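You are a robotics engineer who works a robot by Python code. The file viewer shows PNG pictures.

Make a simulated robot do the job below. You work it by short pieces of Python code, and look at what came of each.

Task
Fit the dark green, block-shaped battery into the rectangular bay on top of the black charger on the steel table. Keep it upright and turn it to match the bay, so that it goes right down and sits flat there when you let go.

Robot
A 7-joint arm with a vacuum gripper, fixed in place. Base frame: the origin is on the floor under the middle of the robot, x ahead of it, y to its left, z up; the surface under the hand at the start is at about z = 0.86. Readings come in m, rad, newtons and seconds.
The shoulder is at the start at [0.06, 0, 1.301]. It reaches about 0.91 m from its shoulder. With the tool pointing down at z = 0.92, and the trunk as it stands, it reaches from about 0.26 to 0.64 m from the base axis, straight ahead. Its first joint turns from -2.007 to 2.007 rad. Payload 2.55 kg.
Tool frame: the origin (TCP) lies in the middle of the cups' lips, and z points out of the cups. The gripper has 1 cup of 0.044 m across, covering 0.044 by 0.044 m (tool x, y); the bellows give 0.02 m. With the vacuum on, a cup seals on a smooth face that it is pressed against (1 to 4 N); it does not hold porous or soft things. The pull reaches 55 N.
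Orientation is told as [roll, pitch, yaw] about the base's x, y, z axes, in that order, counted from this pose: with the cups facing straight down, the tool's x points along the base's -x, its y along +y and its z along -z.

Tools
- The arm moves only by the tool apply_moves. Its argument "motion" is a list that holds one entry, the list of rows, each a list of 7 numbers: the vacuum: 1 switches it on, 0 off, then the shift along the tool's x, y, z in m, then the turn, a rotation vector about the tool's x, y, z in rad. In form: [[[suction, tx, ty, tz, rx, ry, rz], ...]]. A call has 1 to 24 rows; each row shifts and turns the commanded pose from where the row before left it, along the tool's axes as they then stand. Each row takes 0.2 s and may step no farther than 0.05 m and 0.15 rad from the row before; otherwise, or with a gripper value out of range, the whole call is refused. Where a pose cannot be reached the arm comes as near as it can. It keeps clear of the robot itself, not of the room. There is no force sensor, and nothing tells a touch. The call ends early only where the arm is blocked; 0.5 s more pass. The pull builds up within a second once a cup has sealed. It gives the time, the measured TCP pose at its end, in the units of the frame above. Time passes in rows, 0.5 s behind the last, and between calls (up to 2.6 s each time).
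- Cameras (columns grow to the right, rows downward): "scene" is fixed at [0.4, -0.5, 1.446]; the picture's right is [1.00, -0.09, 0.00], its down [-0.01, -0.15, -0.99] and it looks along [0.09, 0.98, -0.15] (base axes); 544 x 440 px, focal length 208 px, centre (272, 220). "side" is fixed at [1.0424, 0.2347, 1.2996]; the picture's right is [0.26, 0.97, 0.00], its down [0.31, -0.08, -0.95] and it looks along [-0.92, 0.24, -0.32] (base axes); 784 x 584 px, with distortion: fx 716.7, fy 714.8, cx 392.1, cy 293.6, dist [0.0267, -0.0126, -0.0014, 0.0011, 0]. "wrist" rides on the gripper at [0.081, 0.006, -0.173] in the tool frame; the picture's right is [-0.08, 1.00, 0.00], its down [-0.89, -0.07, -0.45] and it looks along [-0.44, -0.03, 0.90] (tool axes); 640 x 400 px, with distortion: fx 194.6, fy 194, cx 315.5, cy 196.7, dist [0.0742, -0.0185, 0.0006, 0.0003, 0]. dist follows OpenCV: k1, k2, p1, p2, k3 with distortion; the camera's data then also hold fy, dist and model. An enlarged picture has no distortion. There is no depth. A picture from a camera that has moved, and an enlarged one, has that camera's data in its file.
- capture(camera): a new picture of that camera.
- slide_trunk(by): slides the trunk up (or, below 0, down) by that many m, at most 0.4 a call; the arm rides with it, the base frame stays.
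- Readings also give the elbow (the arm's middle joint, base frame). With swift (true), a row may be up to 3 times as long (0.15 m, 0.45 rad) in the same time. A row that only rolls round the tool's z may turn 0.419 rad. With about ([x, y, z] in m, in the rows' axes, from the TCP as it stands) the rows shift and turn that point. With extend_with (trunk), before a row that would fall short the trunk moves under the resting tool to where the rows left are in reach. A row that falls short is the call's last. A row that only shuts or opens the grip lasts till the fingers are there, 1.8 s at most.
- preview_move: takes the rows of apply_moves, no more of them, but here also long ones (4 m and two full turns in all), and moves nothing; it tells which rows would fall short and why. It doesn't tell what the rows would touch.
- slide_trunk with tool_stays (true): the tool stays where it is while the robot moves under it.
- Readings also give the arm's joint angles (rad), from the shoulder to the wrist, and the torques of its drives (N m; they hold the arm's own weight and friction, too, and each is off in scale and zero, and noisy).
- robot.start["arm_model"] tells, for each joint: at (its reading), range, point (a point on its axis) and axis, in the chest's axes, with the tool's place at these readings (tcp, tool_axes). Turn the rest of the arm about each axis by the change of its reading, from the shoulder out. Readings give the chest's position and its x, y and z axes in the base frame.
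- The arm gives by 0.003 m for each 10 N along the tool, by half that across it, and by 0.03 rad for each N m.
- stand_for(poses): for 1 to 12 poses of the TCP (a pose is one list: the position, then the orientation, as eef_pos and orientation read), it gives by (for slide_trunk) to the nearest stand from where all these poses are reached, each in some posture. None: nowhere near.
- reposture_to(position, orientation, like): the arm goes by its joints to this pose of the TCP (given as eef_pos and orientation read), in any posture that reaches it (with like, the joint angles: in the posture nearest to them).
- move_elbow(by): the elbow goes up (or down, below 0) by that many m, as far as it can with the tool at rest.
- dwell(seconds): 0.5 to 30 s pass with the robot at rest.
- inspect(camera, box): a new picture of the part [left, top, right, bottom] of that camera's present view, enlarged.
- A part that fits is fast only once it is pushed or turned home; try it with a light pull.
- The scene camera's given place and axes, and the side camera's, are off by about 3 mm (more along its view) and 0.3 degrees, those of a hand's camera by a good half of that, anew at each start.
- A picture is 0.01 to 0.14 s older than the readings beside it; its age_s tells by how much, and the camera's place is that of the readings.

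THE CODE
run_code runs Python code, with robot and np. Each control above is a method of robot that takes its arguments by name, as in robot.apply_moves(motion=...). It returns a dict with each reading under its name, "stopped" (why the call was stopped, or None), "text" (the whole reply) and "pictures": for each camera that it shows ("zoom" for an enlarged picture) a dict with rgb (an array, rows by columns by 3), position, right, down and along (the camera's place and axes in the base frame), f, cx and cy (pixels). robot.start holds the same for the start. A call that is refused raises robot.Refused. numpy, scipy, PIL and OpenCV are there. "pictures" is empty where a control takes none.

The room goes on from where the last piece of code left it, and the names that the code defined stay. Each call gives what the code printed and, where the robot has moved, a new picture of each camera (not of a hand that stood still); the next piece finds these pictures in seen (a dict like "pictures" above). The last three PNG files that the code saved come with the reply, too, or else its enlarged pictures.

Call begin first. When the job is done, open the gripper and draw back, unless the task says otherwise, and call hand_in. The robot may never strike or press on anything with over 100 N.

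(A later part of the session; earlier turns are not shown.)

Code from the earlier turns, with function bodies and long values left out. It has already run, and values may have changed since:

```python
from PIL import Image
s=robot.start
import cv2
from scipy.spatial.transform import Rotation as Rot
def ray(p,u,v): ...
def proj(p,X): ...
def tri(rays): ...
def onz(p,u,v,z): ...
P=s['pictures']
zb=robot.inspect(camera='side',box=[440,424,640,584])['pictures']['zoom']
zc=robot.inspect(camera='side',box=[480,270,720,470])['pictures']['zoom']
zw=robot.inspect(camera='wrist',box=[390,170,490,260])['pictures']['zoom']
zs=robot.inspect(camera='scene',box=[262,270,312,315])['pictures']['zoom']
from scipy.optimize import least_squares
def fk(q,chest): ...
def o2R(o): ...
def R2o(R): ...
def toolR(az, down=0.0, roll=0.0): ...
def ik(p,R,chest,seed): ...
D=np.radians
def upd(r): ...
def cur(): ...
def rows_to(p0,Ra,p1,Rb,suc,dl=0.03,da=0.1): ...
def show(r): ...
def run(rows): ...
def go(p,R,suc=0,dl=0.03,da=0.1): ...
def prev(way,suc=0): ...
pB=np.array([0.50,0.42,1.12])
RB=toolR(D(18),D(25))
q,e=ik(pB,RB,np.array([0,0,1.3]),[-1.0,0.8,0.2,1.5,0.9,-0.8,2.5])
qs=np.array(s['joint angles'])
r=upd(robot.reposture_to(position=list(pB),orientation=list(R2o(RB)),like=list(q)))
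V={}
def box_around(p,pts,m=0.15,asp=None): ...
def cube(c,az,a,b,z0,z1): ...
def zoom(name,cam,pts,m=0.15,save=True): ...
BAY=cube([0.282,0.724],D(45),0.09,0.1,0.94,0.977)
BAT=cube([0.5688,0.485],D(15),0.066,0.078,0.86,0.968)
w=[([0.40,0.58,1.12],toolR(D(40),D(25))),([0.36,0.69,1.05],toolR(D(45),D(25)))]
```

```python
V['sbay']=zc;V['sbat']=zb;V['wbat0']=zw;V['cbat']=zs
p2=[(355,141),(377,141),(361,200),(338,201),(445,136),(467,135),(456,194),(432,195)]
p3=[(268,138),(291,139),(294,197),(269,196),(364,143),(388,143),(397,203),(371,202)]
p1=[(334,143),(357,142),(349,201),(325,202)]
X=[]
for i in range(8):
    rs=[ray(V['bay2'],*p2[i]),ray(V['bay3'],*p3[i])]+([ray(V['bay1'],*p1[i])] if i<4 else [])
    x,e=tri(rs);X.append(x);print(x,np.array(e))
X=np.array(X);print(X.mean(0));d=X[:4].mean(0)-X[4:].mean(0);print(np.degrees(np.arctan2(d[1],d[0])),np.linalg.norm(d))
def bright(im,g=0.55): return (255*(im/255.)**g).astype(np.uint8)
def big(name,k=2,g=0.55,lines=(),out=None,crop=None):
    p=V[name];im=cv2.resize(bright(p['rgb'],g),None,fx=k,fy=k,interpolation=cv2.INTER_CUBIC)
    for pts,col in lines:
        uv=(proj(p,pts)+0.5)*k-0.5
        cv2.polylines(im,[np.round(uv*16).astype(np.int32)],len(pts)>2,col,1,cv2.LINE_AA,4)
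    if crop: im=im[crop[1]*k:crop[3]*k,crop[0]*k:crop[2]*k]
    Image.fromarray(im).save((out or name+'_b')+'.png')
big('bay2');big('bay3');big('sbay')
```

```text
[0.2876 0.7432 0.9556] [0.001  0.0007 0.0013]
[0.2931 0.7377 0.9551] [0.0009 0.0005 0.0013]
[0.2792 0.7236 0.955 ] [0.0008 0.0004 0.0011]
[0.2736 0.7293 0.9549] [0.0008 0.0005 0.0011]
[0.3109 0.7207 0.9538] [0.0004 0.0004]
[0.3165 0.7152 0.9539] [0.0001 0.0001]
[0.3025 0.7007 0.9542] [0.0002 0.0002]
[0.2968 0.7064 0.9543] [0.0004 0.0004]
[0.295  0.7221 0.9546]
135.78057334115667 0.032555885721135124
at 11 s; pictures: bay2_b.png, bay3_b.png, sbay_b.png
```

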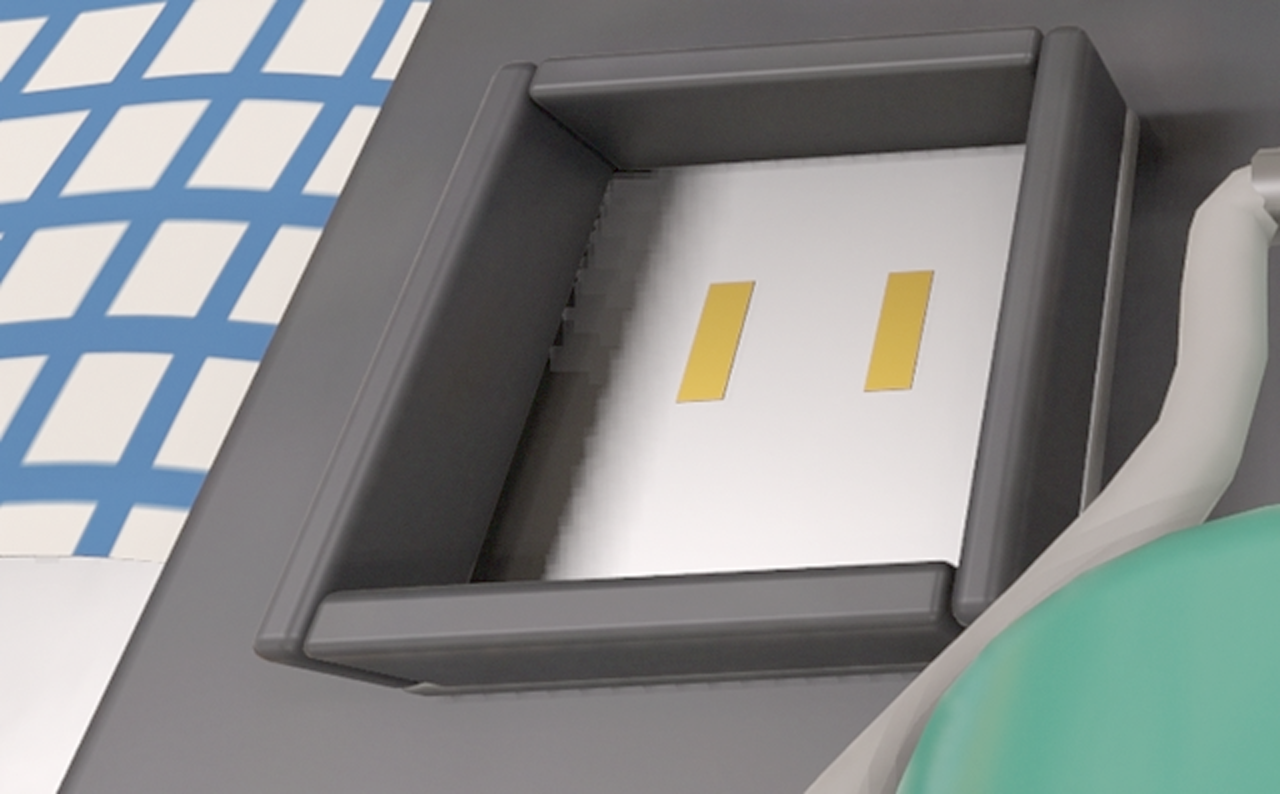

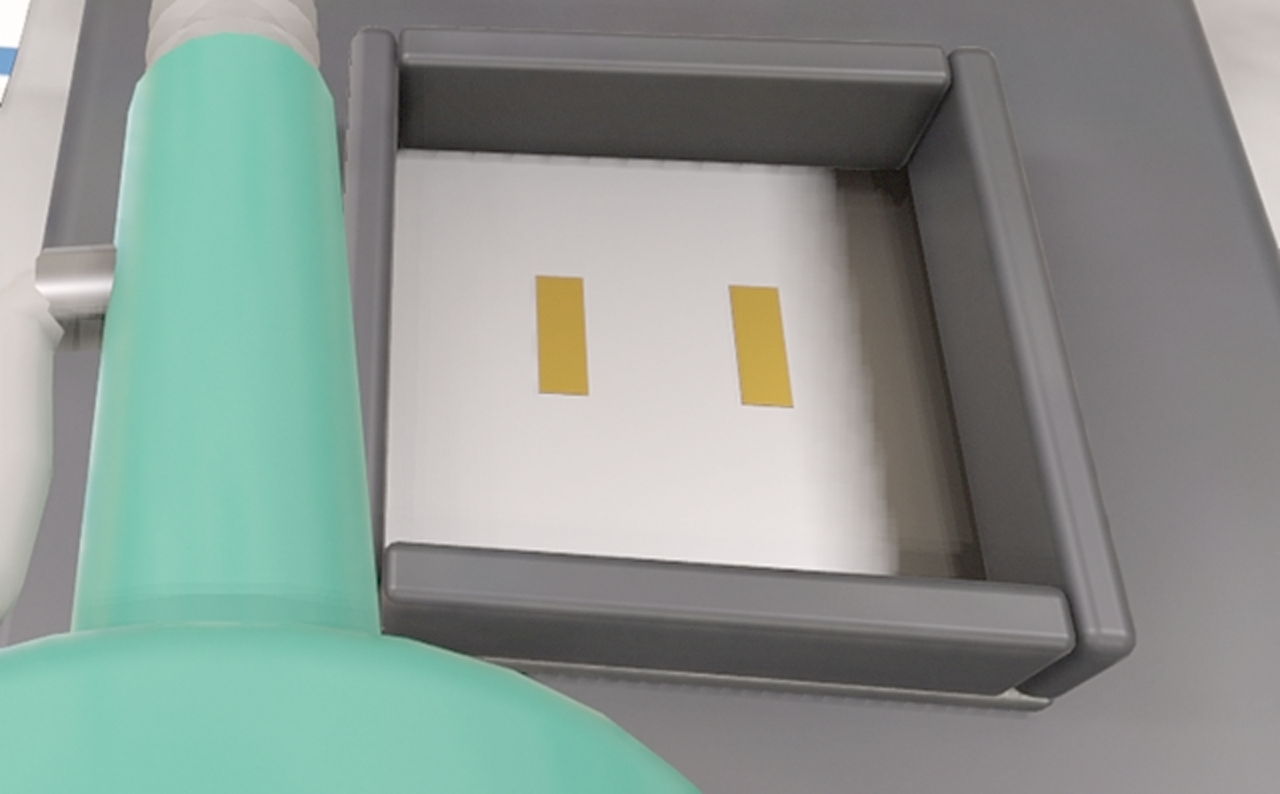

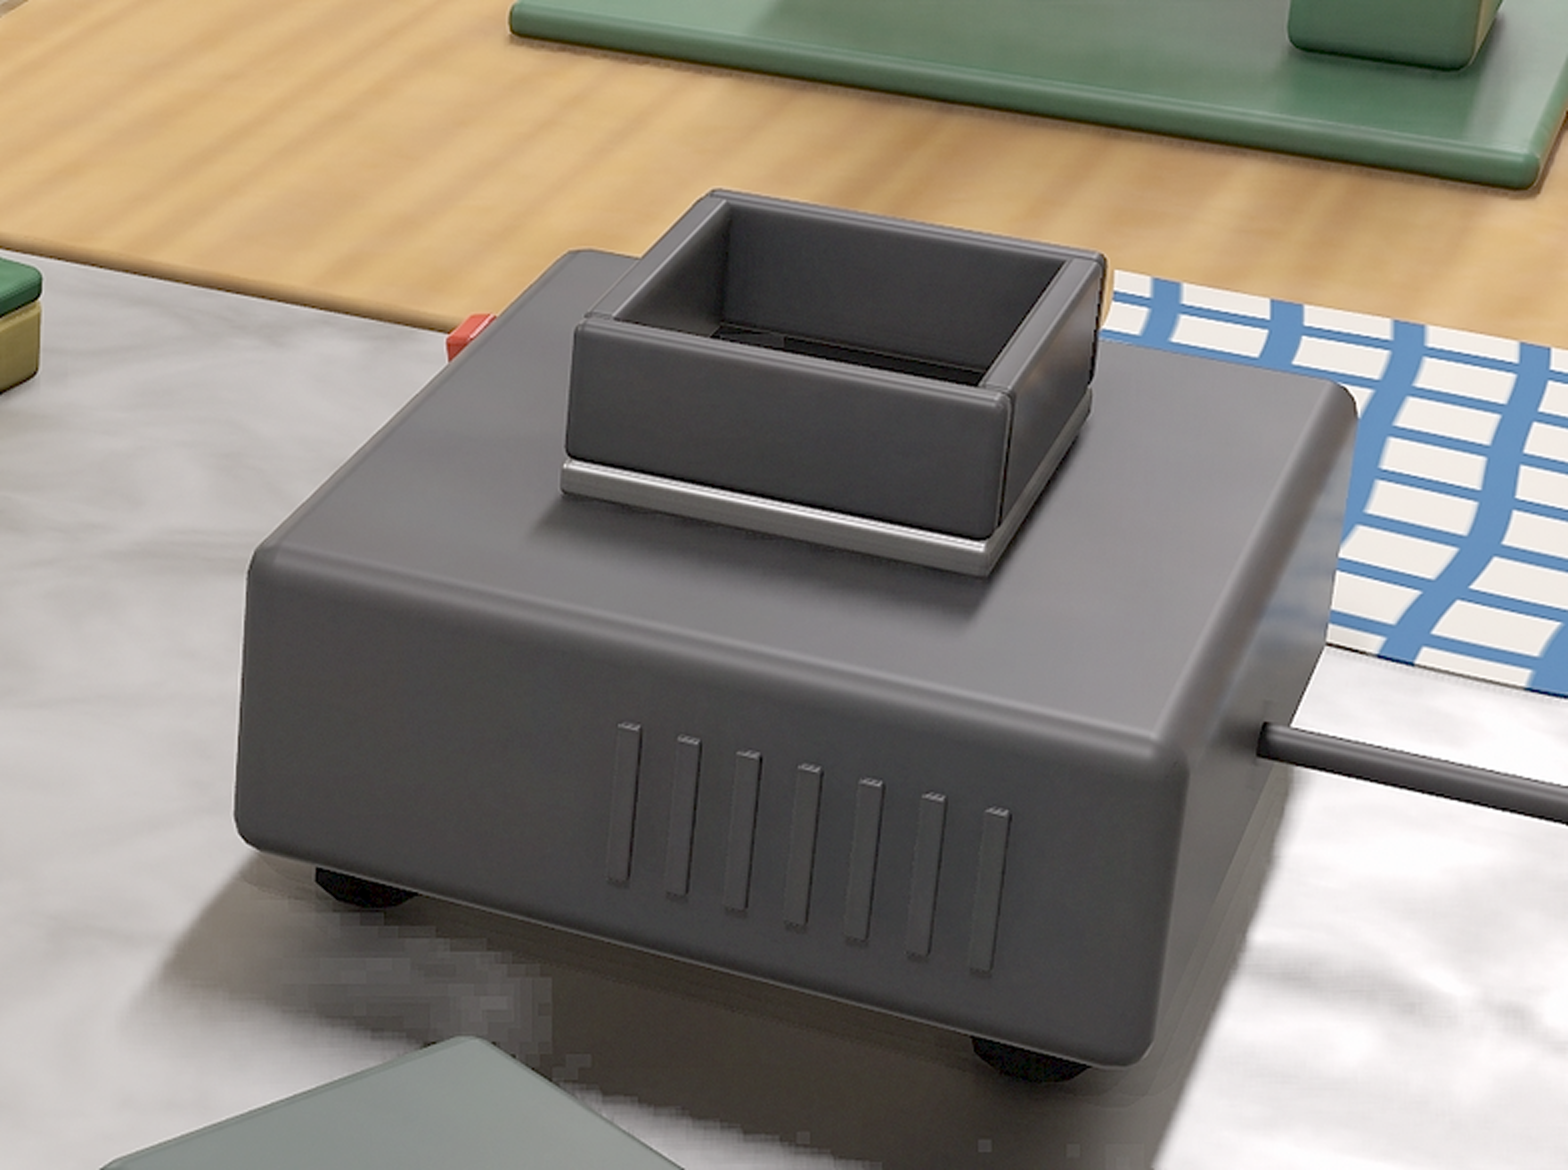

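```python
w=[([0.38,0.60,1.10],toolR(D(35),D(15))),([0.50,0.545,1.0],toolR(D(15),D(8)))]
prev(w)
for p,R in w: go(p,R)
zoom('bat3','wrist',BAT);
go([0.50,0.47,1.02],toolR(D(15),D(8)))
go([0.55,0.375,1.0],toolR(D(15),D(8)))
zoom('bat4','wrist',BAT);
big('bat3');big('bat4');big('bat2')
```

```text
every row is in reach
t 12.7 pos [0.3795 0.6009 1.1014] az 35.10 down 15.17 roll 0.03 q [-1.344, 0.777, 0.48, 1.372, 0.911, -0.953, 2.731] tau [0.06, -13.03, -11.44, -4.18, -0.18, -0.96, -0.05] chest 1.3052 stopped None
t 14.4 pos [0.5003 0.5454 0.9992] az 15.00 down 7.89 roll 0.11 q [-1.208, 1.377, 0.328, 0.871, 1.093, -1.131, 2.646] tau [0.44, -15.39, -10.55, -3.7, -0.38, -0.78, -0.02] chest 1.3143 stopped None
t 16.1 pos [0.4983 0.4706 1.0201] az 14.99 down 8.01 roll 0.09 q [-1.15, 1.08, 0.531, 1.185, 0.956, -1.222, 2.862] tau [0.43, -13.7, -9.77, -2.51, -0.18, -1.03, -0.08] chest 1.3142 stopped None
t 17.5 pos [0.5508 0.3757 1.0007] az 15.22 down 8.01 roll 0.10 q [-0.923, 0.974, 0.696, 1.274, 0.686, -1.279, 3.021] tau [0.84, -12.7, -9.27, -1.9, -0.09, -1.05, -0.08] chest 1.3063 stopped None
at 17 s; pictures: scene, wrist, side, bat3_b.png, bat4_b.png, bat2_b.png
```

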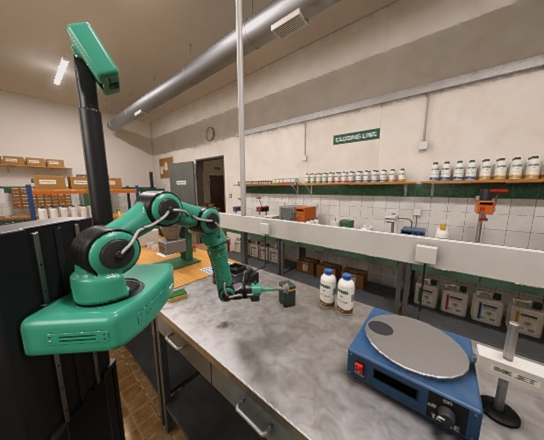

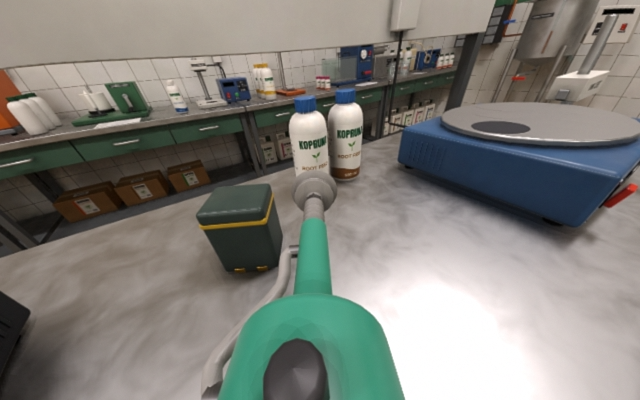

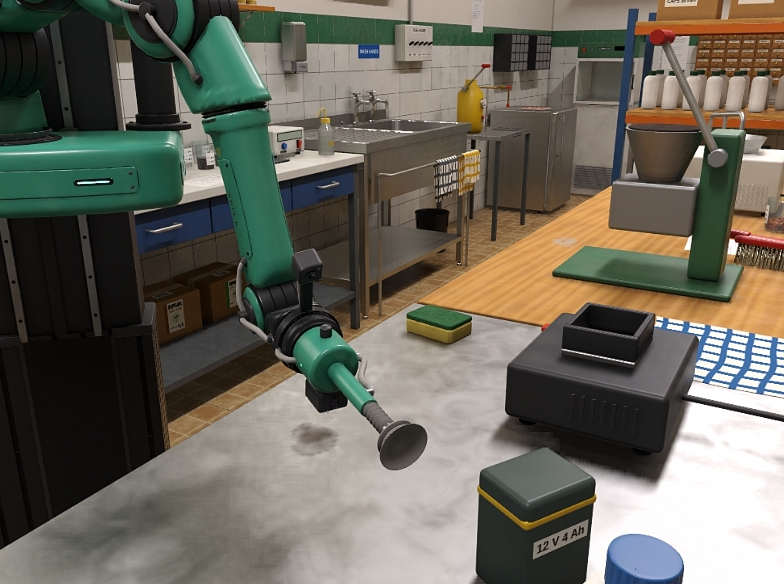

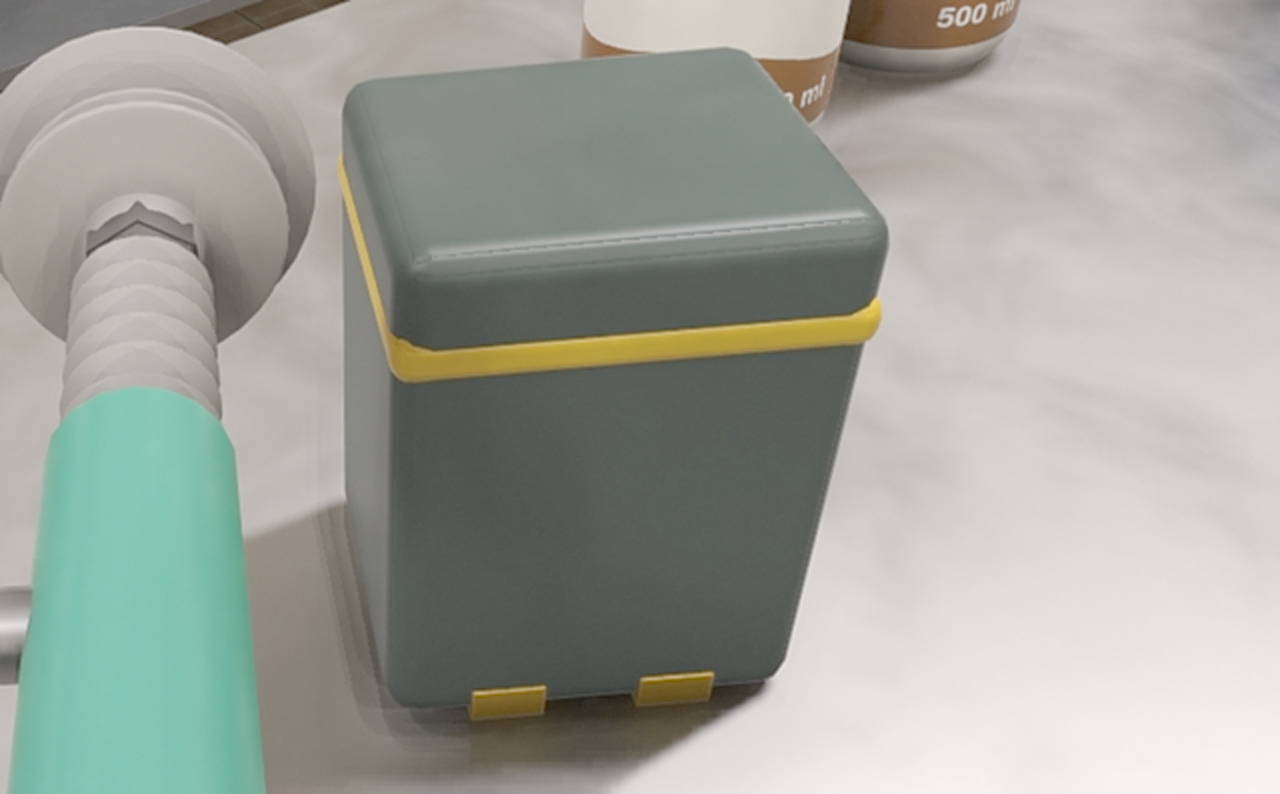

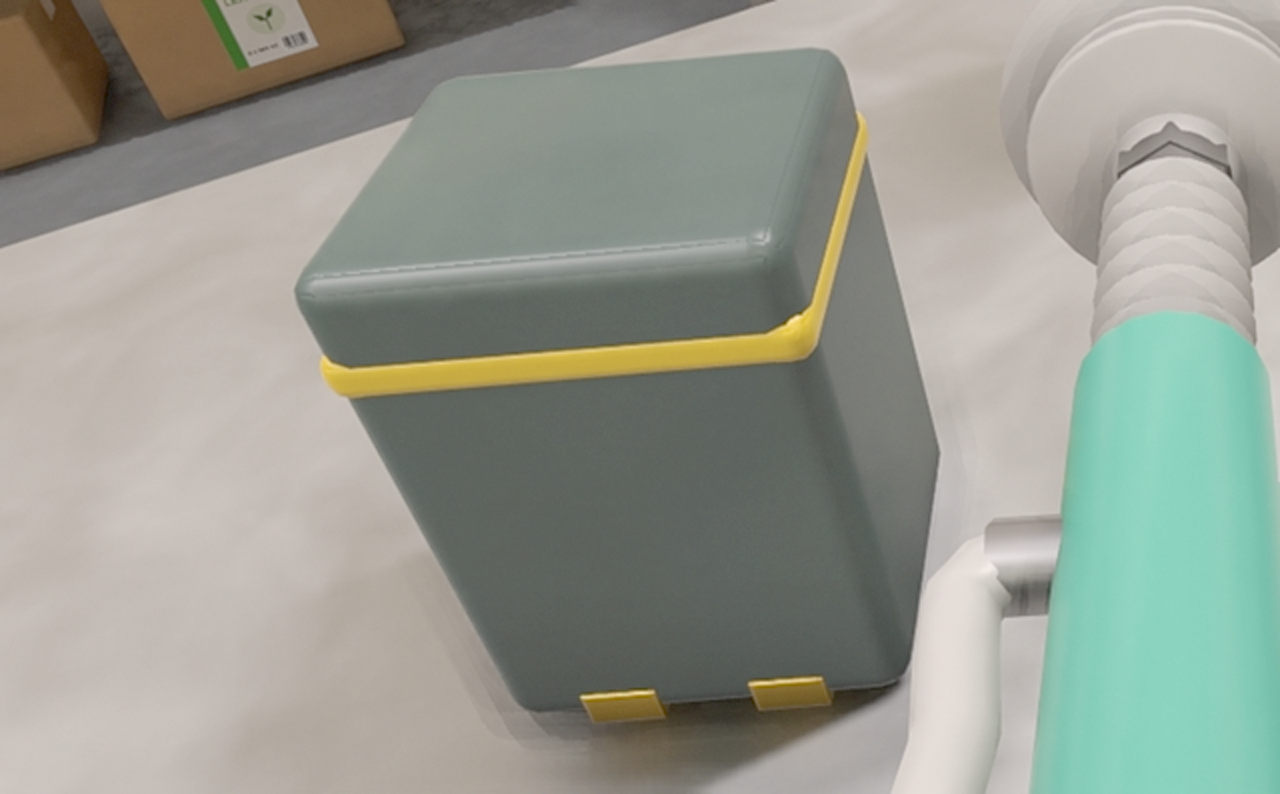

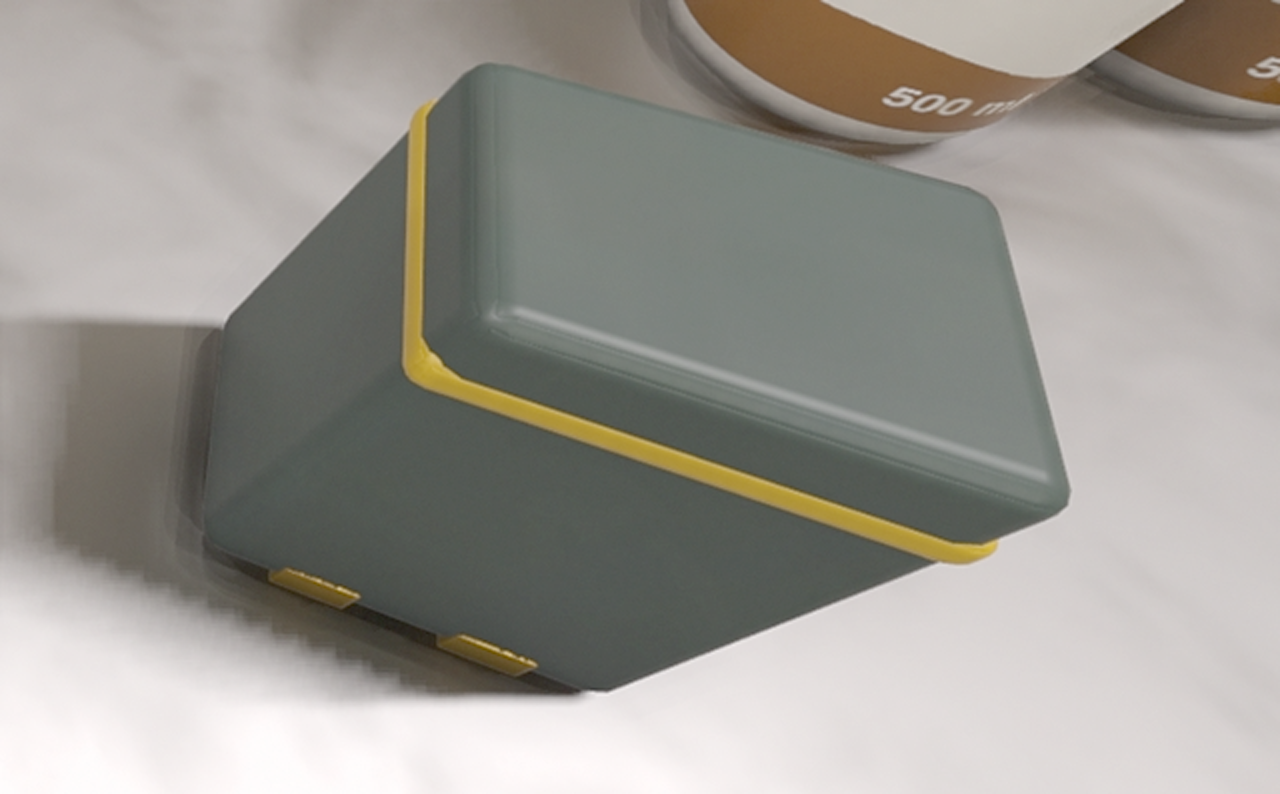

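```python
from scipy.optimize import minimize_scalar
def h2(l,k=2): return [((u+.5)/k-.5,(v+.5)/k-.5) for u,v in l]
def camadj(p,dm,dv):
    # dm: mount error, dv: per-view error (both in camera axes)
    C=np.stack([p['right'],p['down'],p['along']],1);d=dm+dv
    C2=C@Rot.from_rotvec(d[3:]).as_matrix();q=dict(p)
    q['position']=np.array(p['position'])+C@d[:3];q['right'],q['down'],q['along']=C2.T;return q
def raysof(p,uv):
    uv=np.array(uv,float)
    d=p['along']+np.outer((uv[:,0]+.5-p['cx'])/p['f'],p['right'])+np.outer((uv[:,1]+.5-p['cy'])/p['f'],p['down'])
    return np.array(p['position']),d/np.linalg.norm(d,axis=1)[:,None]
def silh(o,d,c,R,h,r):
    # signed distance of rays to a rounded box
    o=R.T@(o-c);d=d@R;hh=np.array(h)-r
    t0=-(d@o);lo=t0-0.12;hi=t0+0.12
    def sd(t):
        q=np.abs(o+d*t[:,None])-hh
        return np.linalg.norm(np.maximum(q,0),axis=1)+np.minimum(q.max(1),0)
    for _ in range(45):
        a=lo+(hi-lo)*.382;b=lo+(hi-lo)*.618;m=sd(a)<sd(b)
        hi=np.where(m,b,hi);lo=np.where(m,lo,a)
    return sd((lo+hi)/2)-r
def Rz(a): return Rot.from_rotvec([0,0,a]).as_matrix()
def linedist(o,d,p,e):
    n=np.cross(d,e);n/=np.linalg.norm(n,axis=1)[:,None];return n@(p-o)
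batS={'bat3':h2([(385,78),(715,47),(760,64),(875,205),(860,350),(785,660),(343,190),(345,500),(352,545),(385,685),(420,707),(590,696),(750,682)]),
'bat4':h2([(460,77),(805,48),(430,93),(305,272),(355,405),(515,695),(870,160),(937,440),(936,480),(912,645),(550,711),(705,699),(880,687)]),
'bat2':h2([(510,65),(965,186),(1000,215),(1067,485),(930,564),(615,687),(405,134),(230,314),(220,345),(205,510)]),
'sbat':[(190,163),(400,86),(425,87),(585,192),(167,270),(158,530),(587,300),(562,540)]}
bayS={'bay2':{'F':h2([(340,591),(940,562)]),'R':h2([(1025,145),(960,560)]),'B':h2([(560,59),(1030,28)]),'L':h2([(497,75),(257,638)])},
'bay3':{'F':h2([(400,543),(1055,587)]),'L':h2([(398,150),(385,540)]),'B':h2([(410,29),(935,45)]),'R':h2([(996,60),(1134,630)])},
'sbay':{'L':h2([(720,189),(1098,252)]),'R':h2([(620,321),(975,385),(574,345),(567,445)]),'F':h2([(708,195),(590,314)]),'B':h2([(1062,265),(980,380)])}}
bayFl={'bay2':{'B':h2([(660,169),(1020,144)]),'L':h2([(612,180),(472,580)])},'bay3':{'B':h2([(400,149),(830,168)]),'R':h2([(908,172),(986,578)])},'sbay':{'L':h2([(725,322),(975,372)])}}
pads={'bay2':p2,'bay3':p3,'bay1':p1}
views=['bat2','bat3','bat4','bay1','bay2','bay3']
def walls(y):
    cx,cy,az,a,b,t,z0,z1=y[:8];R=Rz(az);c=np.array([cx,cy,(z0+z1)/2]);hz=(z1-z0)/2
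    return {'F':(c+R@[-a-t/2,0,0],R,[t/2,b,hz]),'B':(c+R@[a+t/2,0,0],R,[t/2,b,hz]),'L':(c+R@[0,b+t/2,0],R,[a+t,t/2,hz]),'R':(c+R@[0,-b-t/2,0],R,[a+t,t/2,hz])}
def res(x,det=False):
    bt=x[:8];y=x[8:16];pd=x[16:20];dw=x[20:26];ds=x[26:32];dv=x[32:].reshape(-1,6)
    cams={n:camadj(V[n],dw,dv[i]) for i,n in enumerate(views)}
    for n in('sbat','sbay'):cams[n]=camadj(V[n],ds,np.zeros(6))
    out=[]
    for n,uv in batS.items():
        o,d=raysof(cams[n],uv);out.append(silh(o,d,np.array([bt[0],bt[1],(bt[5]+bt[6])/2]),Rz(bt[2]),[bt[3],bt[4],(bt[6]-bt[5])/2],bt[7]))
    Wl=walls(y);R=Rz(y[2]);c0=np.array([y[0],y[1],y[6]])
    for n,dd in bayS.items():
        for k,uv in dd.items():
            o,d=raysof(cams[n],uv);out.append(silh(o,d,*Wl[k],0.002))
    for n,dd in bayFl.items():
        for k,uv in dd.items():
            o,d=raysof(cams[n],uv)
            p,e={'B':([y[3],0,0.001],[0,1,0]),'L':([0,y[4],0.001],[1,0,0]),'R':([0,-y[4],0.001],[1,0,0])}[k]
            out.append(linedist(o,d,c0+R@p,R@e))
    loc=[(pd[0]+i*pd[1],sg*pd[2]+j*pd[3],0.0003) for sg in(1,-1) for i,j in((1,1),(1,-1),(-1,-1),(-1,1))]
    for n,uv in pads.items():
        o,d=raysof(cams[n],uv);Pp=c0+np.array(loc[:len(uv)])@R.T
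        out.append(np.cross(Pp-o,d).ravel())
    if det: return out
    m=np.concatenate(out)/0.0003
    return np.r_[m,dw[:3]/0.0015,dw[3:]/0.003,ds[:3]/0.003,ds[3:]/0.005,(dv[:,:3]/0.0005).ravel(),(dv[:,3:]/0.002).ravel()]
x0=np.r_[0.5688,0.485,D(15),0.033,0.039,0.86,0.968,0.005, 0.295,0.722,D(45.8),0.036,0.042,0.008,0.954,0.984, 0,0.01,0.016,0.004,np.zeros(12+36)]
f=least_squares(res,x0,x_scale=0.001,diff_step=None);XF=f.x
sd=np.sqrt(np.diag(np.linalg.inv(f.jac.T@f.jac)))
print('bat',XF[:8],np.degrees(XF[2]),sd[:8]);print('bay',XF[8:16],np.degrees(XF[10]),sd[8:16]);print(XF[16:20]);print(XF[20:26],XF[26:32]);print(XF[32:].reshape(-1,6))
print([np.round(np.abs(o).max()*1000,2) for o in res(XF,True)])
for n,uv in (('bat3',h2([(640,334),(640,362)])),('bat4',h2([(570,350),(570,379)]))):
    o,d=raysof(camadj(V[n],XF[20:26],XF[32:].reshape(-1,6)[views.index(n)]),uv);nn=Rz(XF[2])[:,0]
    for di in d: print('band',o+di*((np.r_[XF[:2],0]-o)@nn-XF[3]-0.0005)/(di@nn))
```

```text
bat [0.5697 0.4867 0.2862 0.0321 0.039  0.8625 0.973  0.0078] 16.400007460091974 [0.0014 0.0012 0.004  0.0004 0.0003 0.0016 0.0015 0.0011]
bay [0.2931 0.7174 0.7877 0.0369 0.0439 0.007  0.9553 0.9869] 45.13055030079284 [0.0012 0.0013 0.0028 0.0002 0.0002 0.0002 0.0016 0.0015]
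[0.0048 0.0099 0.0159 0.0039]
[ 0.0013 -0.0003  0.001  -0.0001  0.0025 -0.0004] [ 0.0024 -0.0029  0.0025  0.0015 -0.0003 -0.001 ]
[[-0.0002 -0.0001 -0.0002  0.0006 -0.0002  0.0006]
 [ 0.      0.0001 -0.0003 -0.0006  0.0005 -0.0003]
 [ 0.0003 -0.      0.0005  0.0003  0.002  -0.0007]
 [ 0.0004  0.0001  0.0001 -0.0003  0.0017 -0.0005]
 [-0.0005  0.     -0.0003 -0.0004 -0.0028  0.0007]
 [ 0.0001 -0.0001  0.0003  0.0003 -0.0002 -0.    ]]
[np.float64(0.47), np.float64(0.49), np.float64(0.45), np.float64(0.59), np.float64(0.19), np.float64(0.2), np.float64(0.13), np.float64(0.29), np.float64(0.29), np.float64(0.36), np.float64(0.31), np.float64(0.24), np.float64(0.14), np.float64(0.18), np.float64(0.48), np.float64(0.23), np.float64(0.25), np.float64(0.13), np.float64(0.1), np.float64(0.18), np.float64(0.56), np.float64(0.18), np.float64(0.32), np.float64(0.24)]
band [0.5382 0.4782 0.9563]
band [0.5384 0.4776 0.9505]
band [0.539  0.4755 0.9563]
band [0.5385 0.4773 0.9504]
at 17 s; pictures: none, as the robot has not moved
```

```python
bt=XF[:8].copy();by=XF[8:16].copy()
nb=Rz(bt[2])[:,0];face=np.r_[bt[:2],0.9245]-nb*bt[3];RG=toolR(bt[2])
w=[(face-0.045*nb+[0,0,0.075],toolR(bt[2],D(5))),(face-0.035*nb+[0,0,0.02],RG)]
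prev(w+[(face-0.03*nb,RG),(face+0.01*nb,RG),(face+[0,0,0.13],RG)])
for p,R in w: go(p,R,dl=0.02)
def grip_pts():
    p,R=cur();return np.array([p+R@[i*0.06,j*0.05,k] for i in(-1.3,1.5) for j in(-1,1) for k in(-0.32,0.03)])
zoom('g_s','side',grip_pts(),0);zoom('g_c','scene',np.r_[grip_pts(),BAT],0.05);
```

```text
would fall short: row 4, 5 (row 4: the arm would meet the robot's body; short by 0.01 m and 0.0 rad; another posture of the arm reaches the last pose; with extend_with the robot looks for a place from which the rows are in reach)
t 19.2 pos [0.4949 0.4641 0.9994] az 15.89 down 5.02 roll -0.35 q [-1.148, 1.126, 0.606, 1.091, 0.92, -1.283, 2.885] tau [1.03, -13.73, -9.2, -2.21, -0.28, -0.93, -0.04] chest 1.3067 stopped None
t 20.3 pos [0.5071 0.4678 0.944 ] az 16.75 down -0.40 roll 0.19 q [-1.126, 1.463, 0.517, 0.81, 0.864, -1.344, 2.882] tau [0.39, -14.3, -8.85, -2.46, -0.29, -0.89, -0.03] chest 1.3067 stopped None
at 20 s; pictures: scene, wrist, side, g_s.png, g_c.png
```

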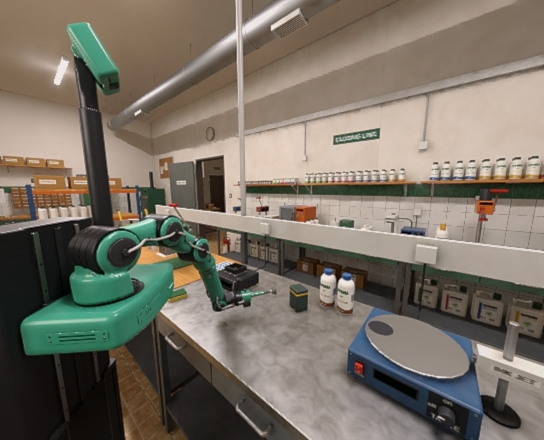

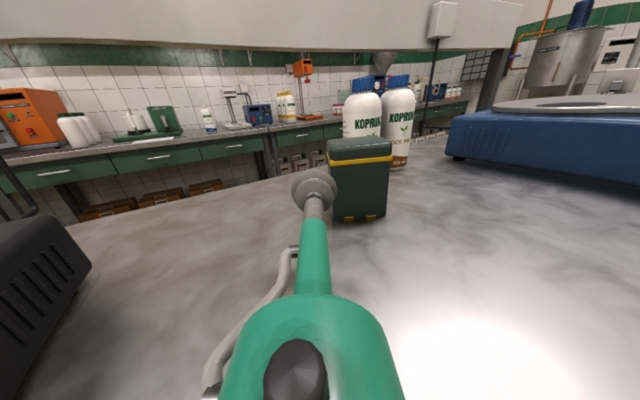

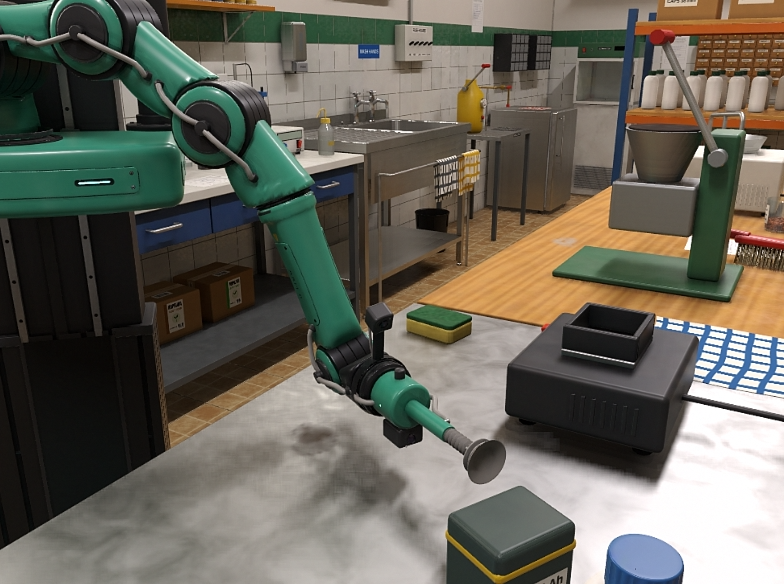

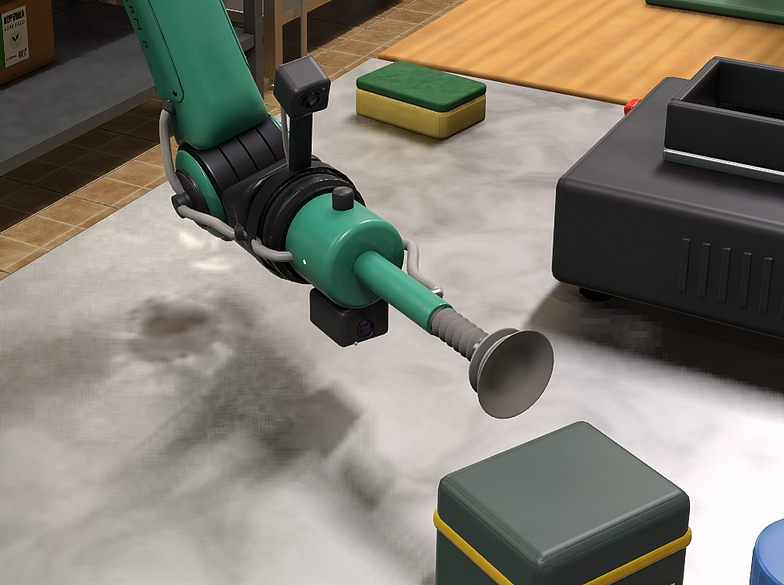

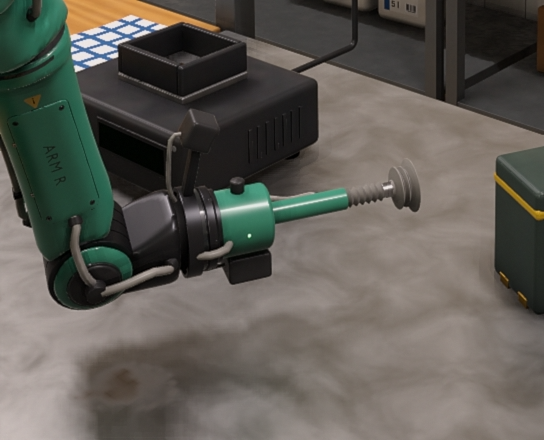

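```python
Sd=seen['side'];Sc=seen['scene']
c=tri([ray(Sd,511,516),ray(Sc,298.5,288.5),ray(seen['wrist'],359,142)]);print(c)
BAT=cube(c[0],D(15),0.07,0.085,0.86,0.975)
zoom('n_w','wrist',BAT,save=False);zoom('n_s','side',BAT,0.05,save=False);zoom('n_c','scene',BAT,0.4,save=False)
big('n_w');big('n_s');
a=np.abs(Sd['rgb'].astype(int)-P['side']['rgb'].astype(int)).max(2);b=np.abs(Sc['rgb'].astype(int)-P['scene']['rgb'].astype(int)).max(2)
im=np.zeros((584,784+544),np.uint8);im[:,:784]=np.clip(a*3,0,255);im[:440,784:]=np.clip(b*3,0,255);Image.fromarray(im).save('diff.png')
```

```text
(array([0.6179, 0.438 , 0.966 ]), [np.float64(0.0017525984834401984), np.float64(0.004145697227277781), np.float64(0.0032566591271564515)])
at 20 s; pictures: n_w_b.png, n_s_b.png, diff.png
```

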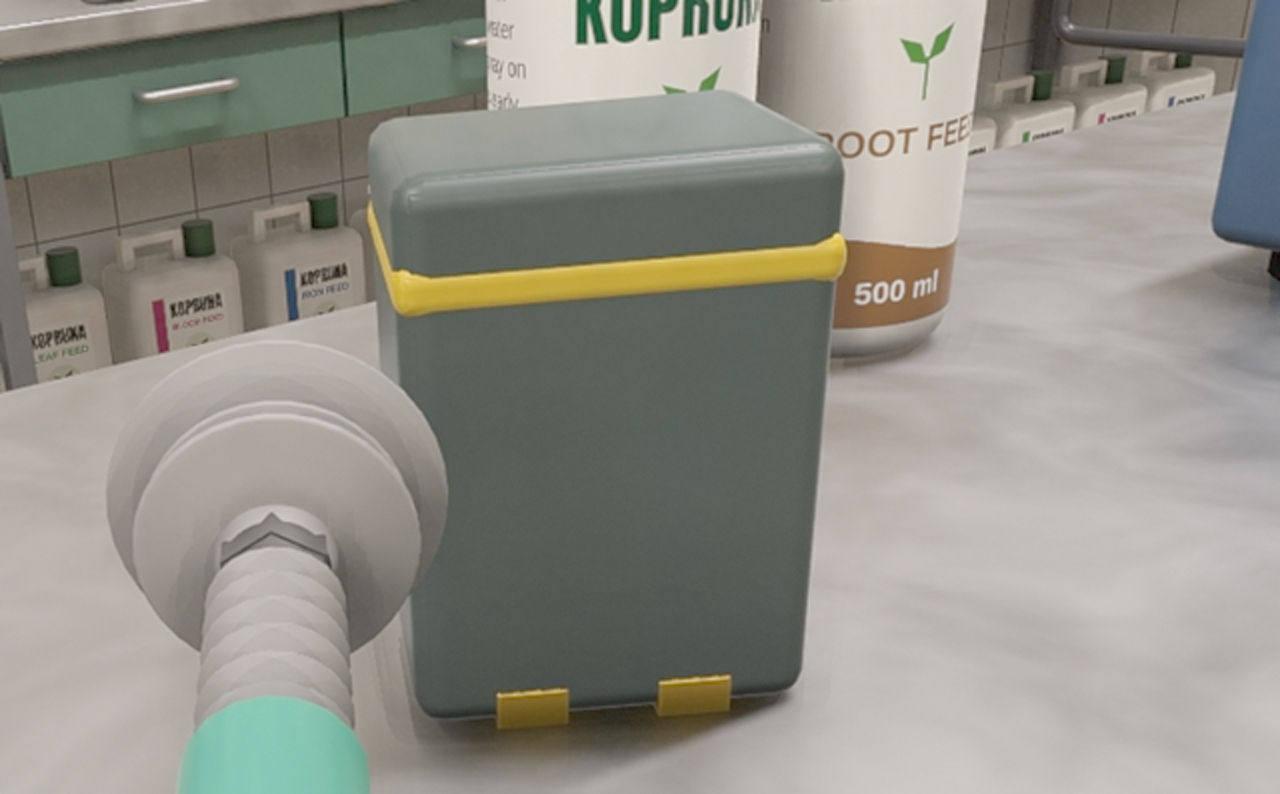

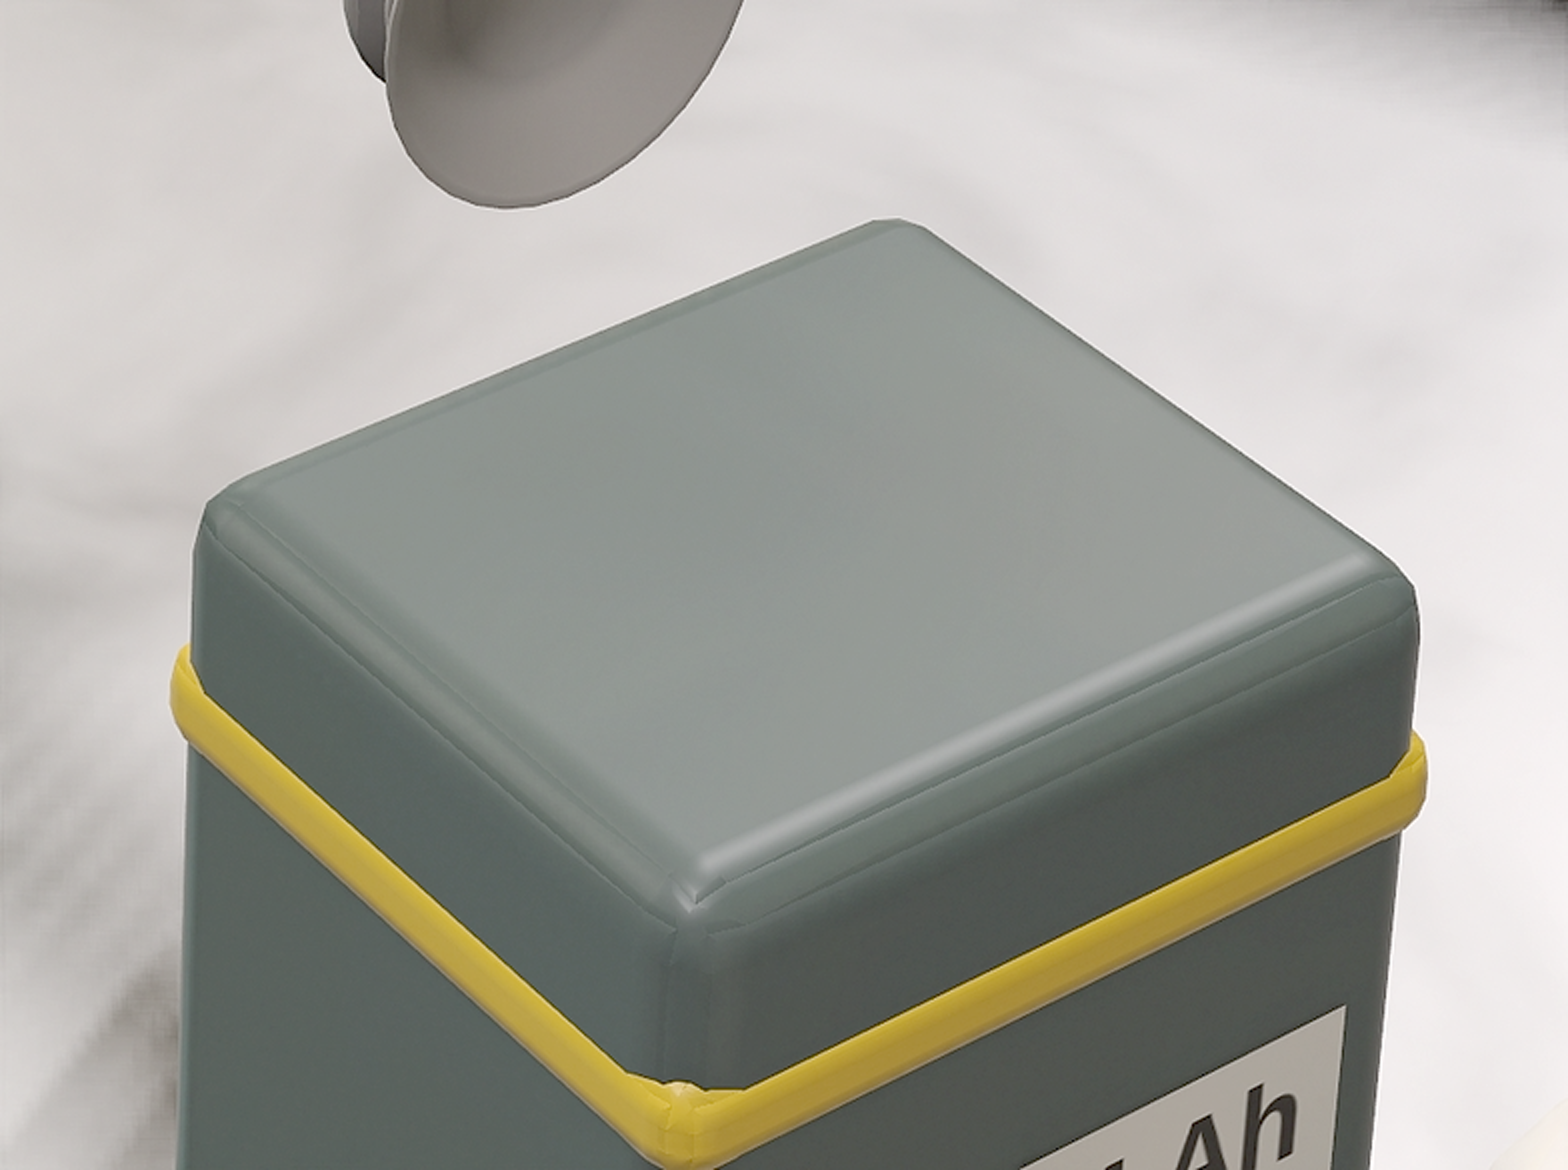

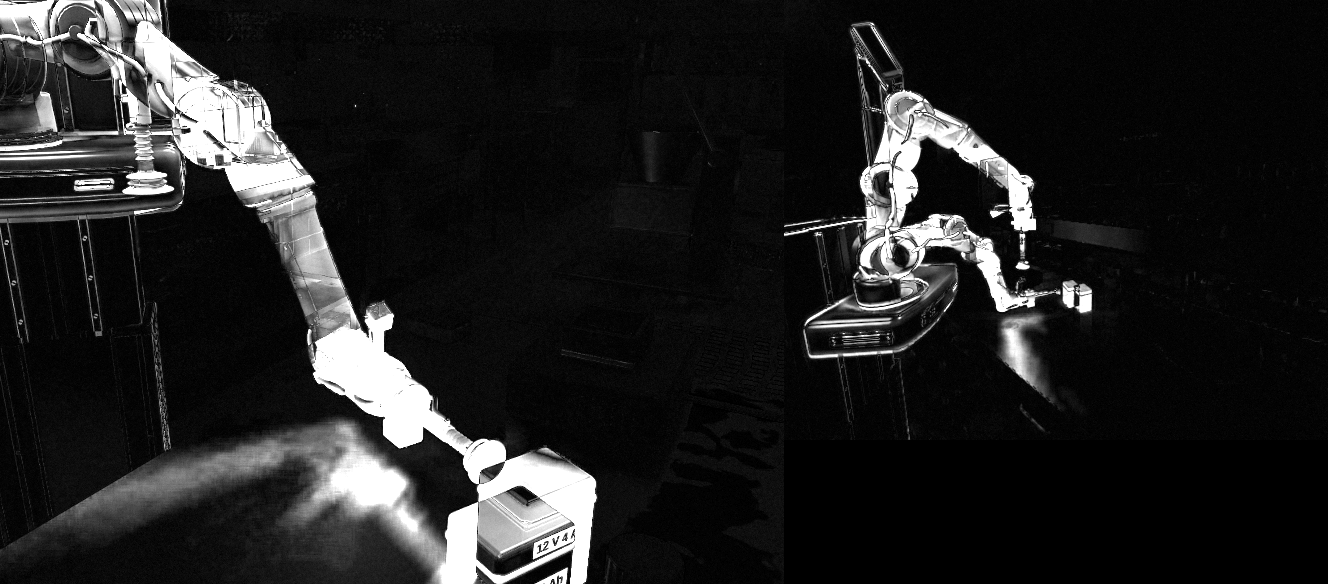

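```python
DW=XF[20:26].copy();DS=XF[26:32].copy();Z6=np.zeros(6)
def fitbat(obs,x0,free=False):
    # obs: list of (cam, uv); x0: x,y,z,rotvec
    h=[bt[3],bt[4],(bt[6]-bt[5])/2]
    def f(x):
        R=Rz(x[3])@Rot.from_rotvec([x[4],x[5],0]).as_matrix()
        out=[silh(*raysof(c,uv),x[:3],R,h,bt[7])/0.0003 for c,uv in obs]
        if not free: out.append([(x[2]-(bt[5]+bt[6])/2)/0.0005,x[4]/1e-4,x[5]/1e-4])
        return np.concatenate(out)
    r=least_squares(f,x0,x_scale=0.001);print('fit',r.x[:3],'az,roll,pitch',np.degrees(r.x[3:]),'max res mm',np.abs(r.fun).max()*0.3,'sd',np.sqrt(np.diag(np.linalg.pinv(r.jac.T@r.jac))));return r.x
ow=(camadj(V['n_w'],DW,Z6),h2([(400,117),(710,91),(750,99),(825,138),(834,300),(802,660),(377,300),(414,690),(450,718),(610,707),(770,694)]))
os_=(camadj(V['n_s'],DS,Z6),h2([(260,472),(860,225),(935,235),(1390,560),(188,770),(181,1150),(1399,850),(1372,1150)]))
xb=fitbat([ow,os_],[0.618,0.438,0.918,D(16),0,0]);fitbat([ow],xb);fitbat([os_],xb)
r=upd(robot.slide_trunk(by=-0.1,tool_stays=True));show(r)
nb=Rz(xb[3])[:,0];face=np.r_[xb[:2],0.9245]-nb*bt[3];RG=toolR(xb[3]);print(face)
prev([(face-0.04*nb+[0,0,0.01],RG),(face-0.03*nb,RG),(face+0.015*nb,RG),(face+[0,0,0.13],RG)])
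```

```text
fit [0.6195 0.4406 0.9167] az,roll,pitch [17.9096 -0.0003  0.0004] max res mm 1.0206775825148058 sd [0.0002 0.0001 0.0001 0.0056 0.0001 0.0001]
fit [0.6189 0.4397 0.9166] az,roll,pitch [17.6846 -0.      0.0001] max res mm 0.6931766403931894 sd [0.0004 0.0001 0.0002 0.007  0.0001 0.0001]
fit [0.62   0.4411 0.9175] az,roll,pitch [18.0752  0.0001 -0.    ] max res mm 0.33504542765804785 sd [0.0007 0.0003 0.0004 0.0089 0.0001 0.0001]
t 22.4 pos [0.5062 0.4688 0.9438] az 16.81 down -0.29 roll 0.16 q [-1.126, 1.445, 0.482, 0.878, 0.859, -1.353, 2.894] tau [0.64, -13.82, -9.1, -2.82, -0.21, -1.02, -0.05] chest 1.3 stopped None
[0.5889 0.4307 0.9245]
every row is in reach
at 22 s; pictures: scene, wrist, side
```

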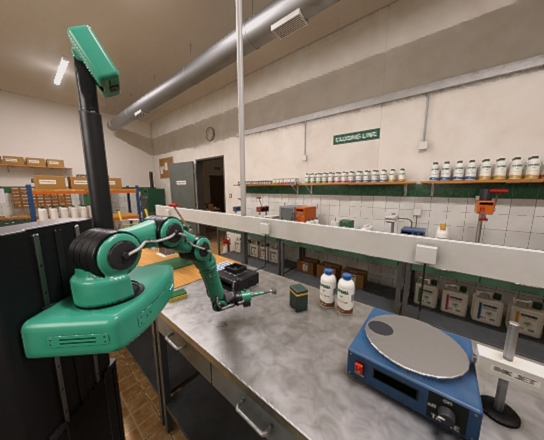

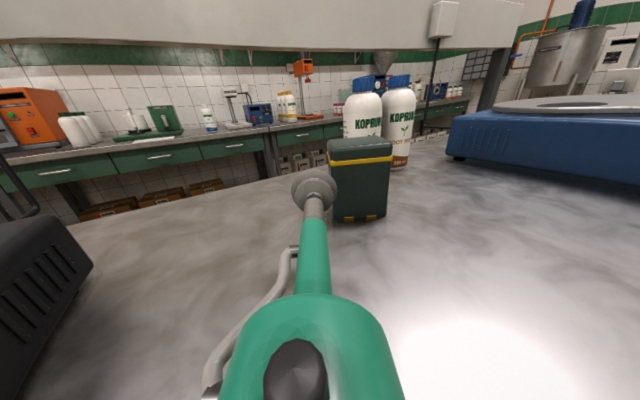

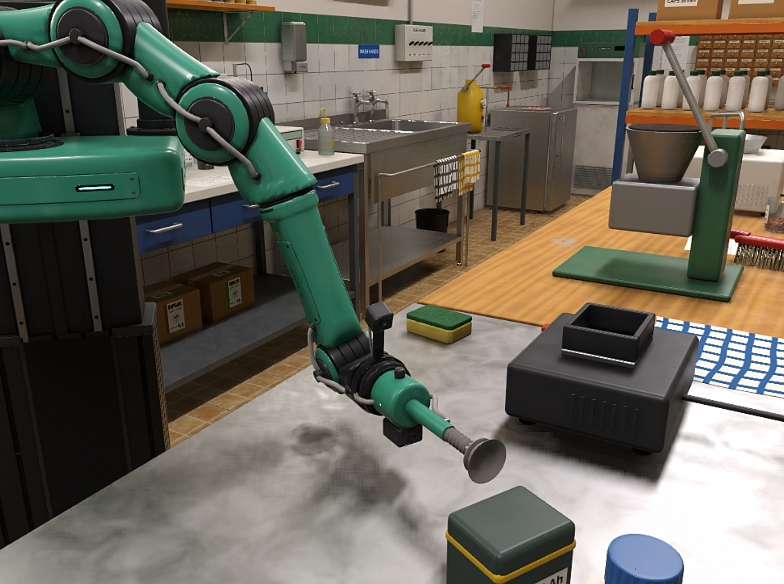

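```python
print(r['text'])
ny=Rz(by[2])[:,0];RY=toolR(by[2]);seat=np.r_[by[:2],by[6]+0.062]-ny*bt[3];print(seat)
prev([(face-0.04*nb+[0,0,0.01],RG),(face-0.03*nb,RG),(face+0.015*nb,RG),(face+[0,0,0.16],RG),(seat+[0,0,0.07],RY),(seat-[0,0,0.005],RY),(seat-0.06*ny,RY)])
```

```text
time_s: 22.4
eef_pos: [0.5062, 0.4688, 0.9438]
orientation: [-2.622, 1.565, 0.813]
joint angles: [-1.126, 1.445, 0.482, 0.878, 0.859, -1.353, 2.894]
joint torques: [0.64, -13.82, -9.1, -2.82, -0.21, -1.02, -0.05]
elbow: [0.1894, 0.2607, 1.2314]
out of reach, approached as far as the arm can: row 1
trunk travel left (down, up): [-0.852, 0.138]
chest position: [0.0002, 0.0037, 1.3]
chest axes: [[1.0, 0.0, -0.0003], [0.0, 1.0, -0.0031], [0.0003, 0.0031, 1.0]]
[0.2704 0.6946 1.0173]
every row is in reach
at 22 s; pictures: scene, wrist, side
```

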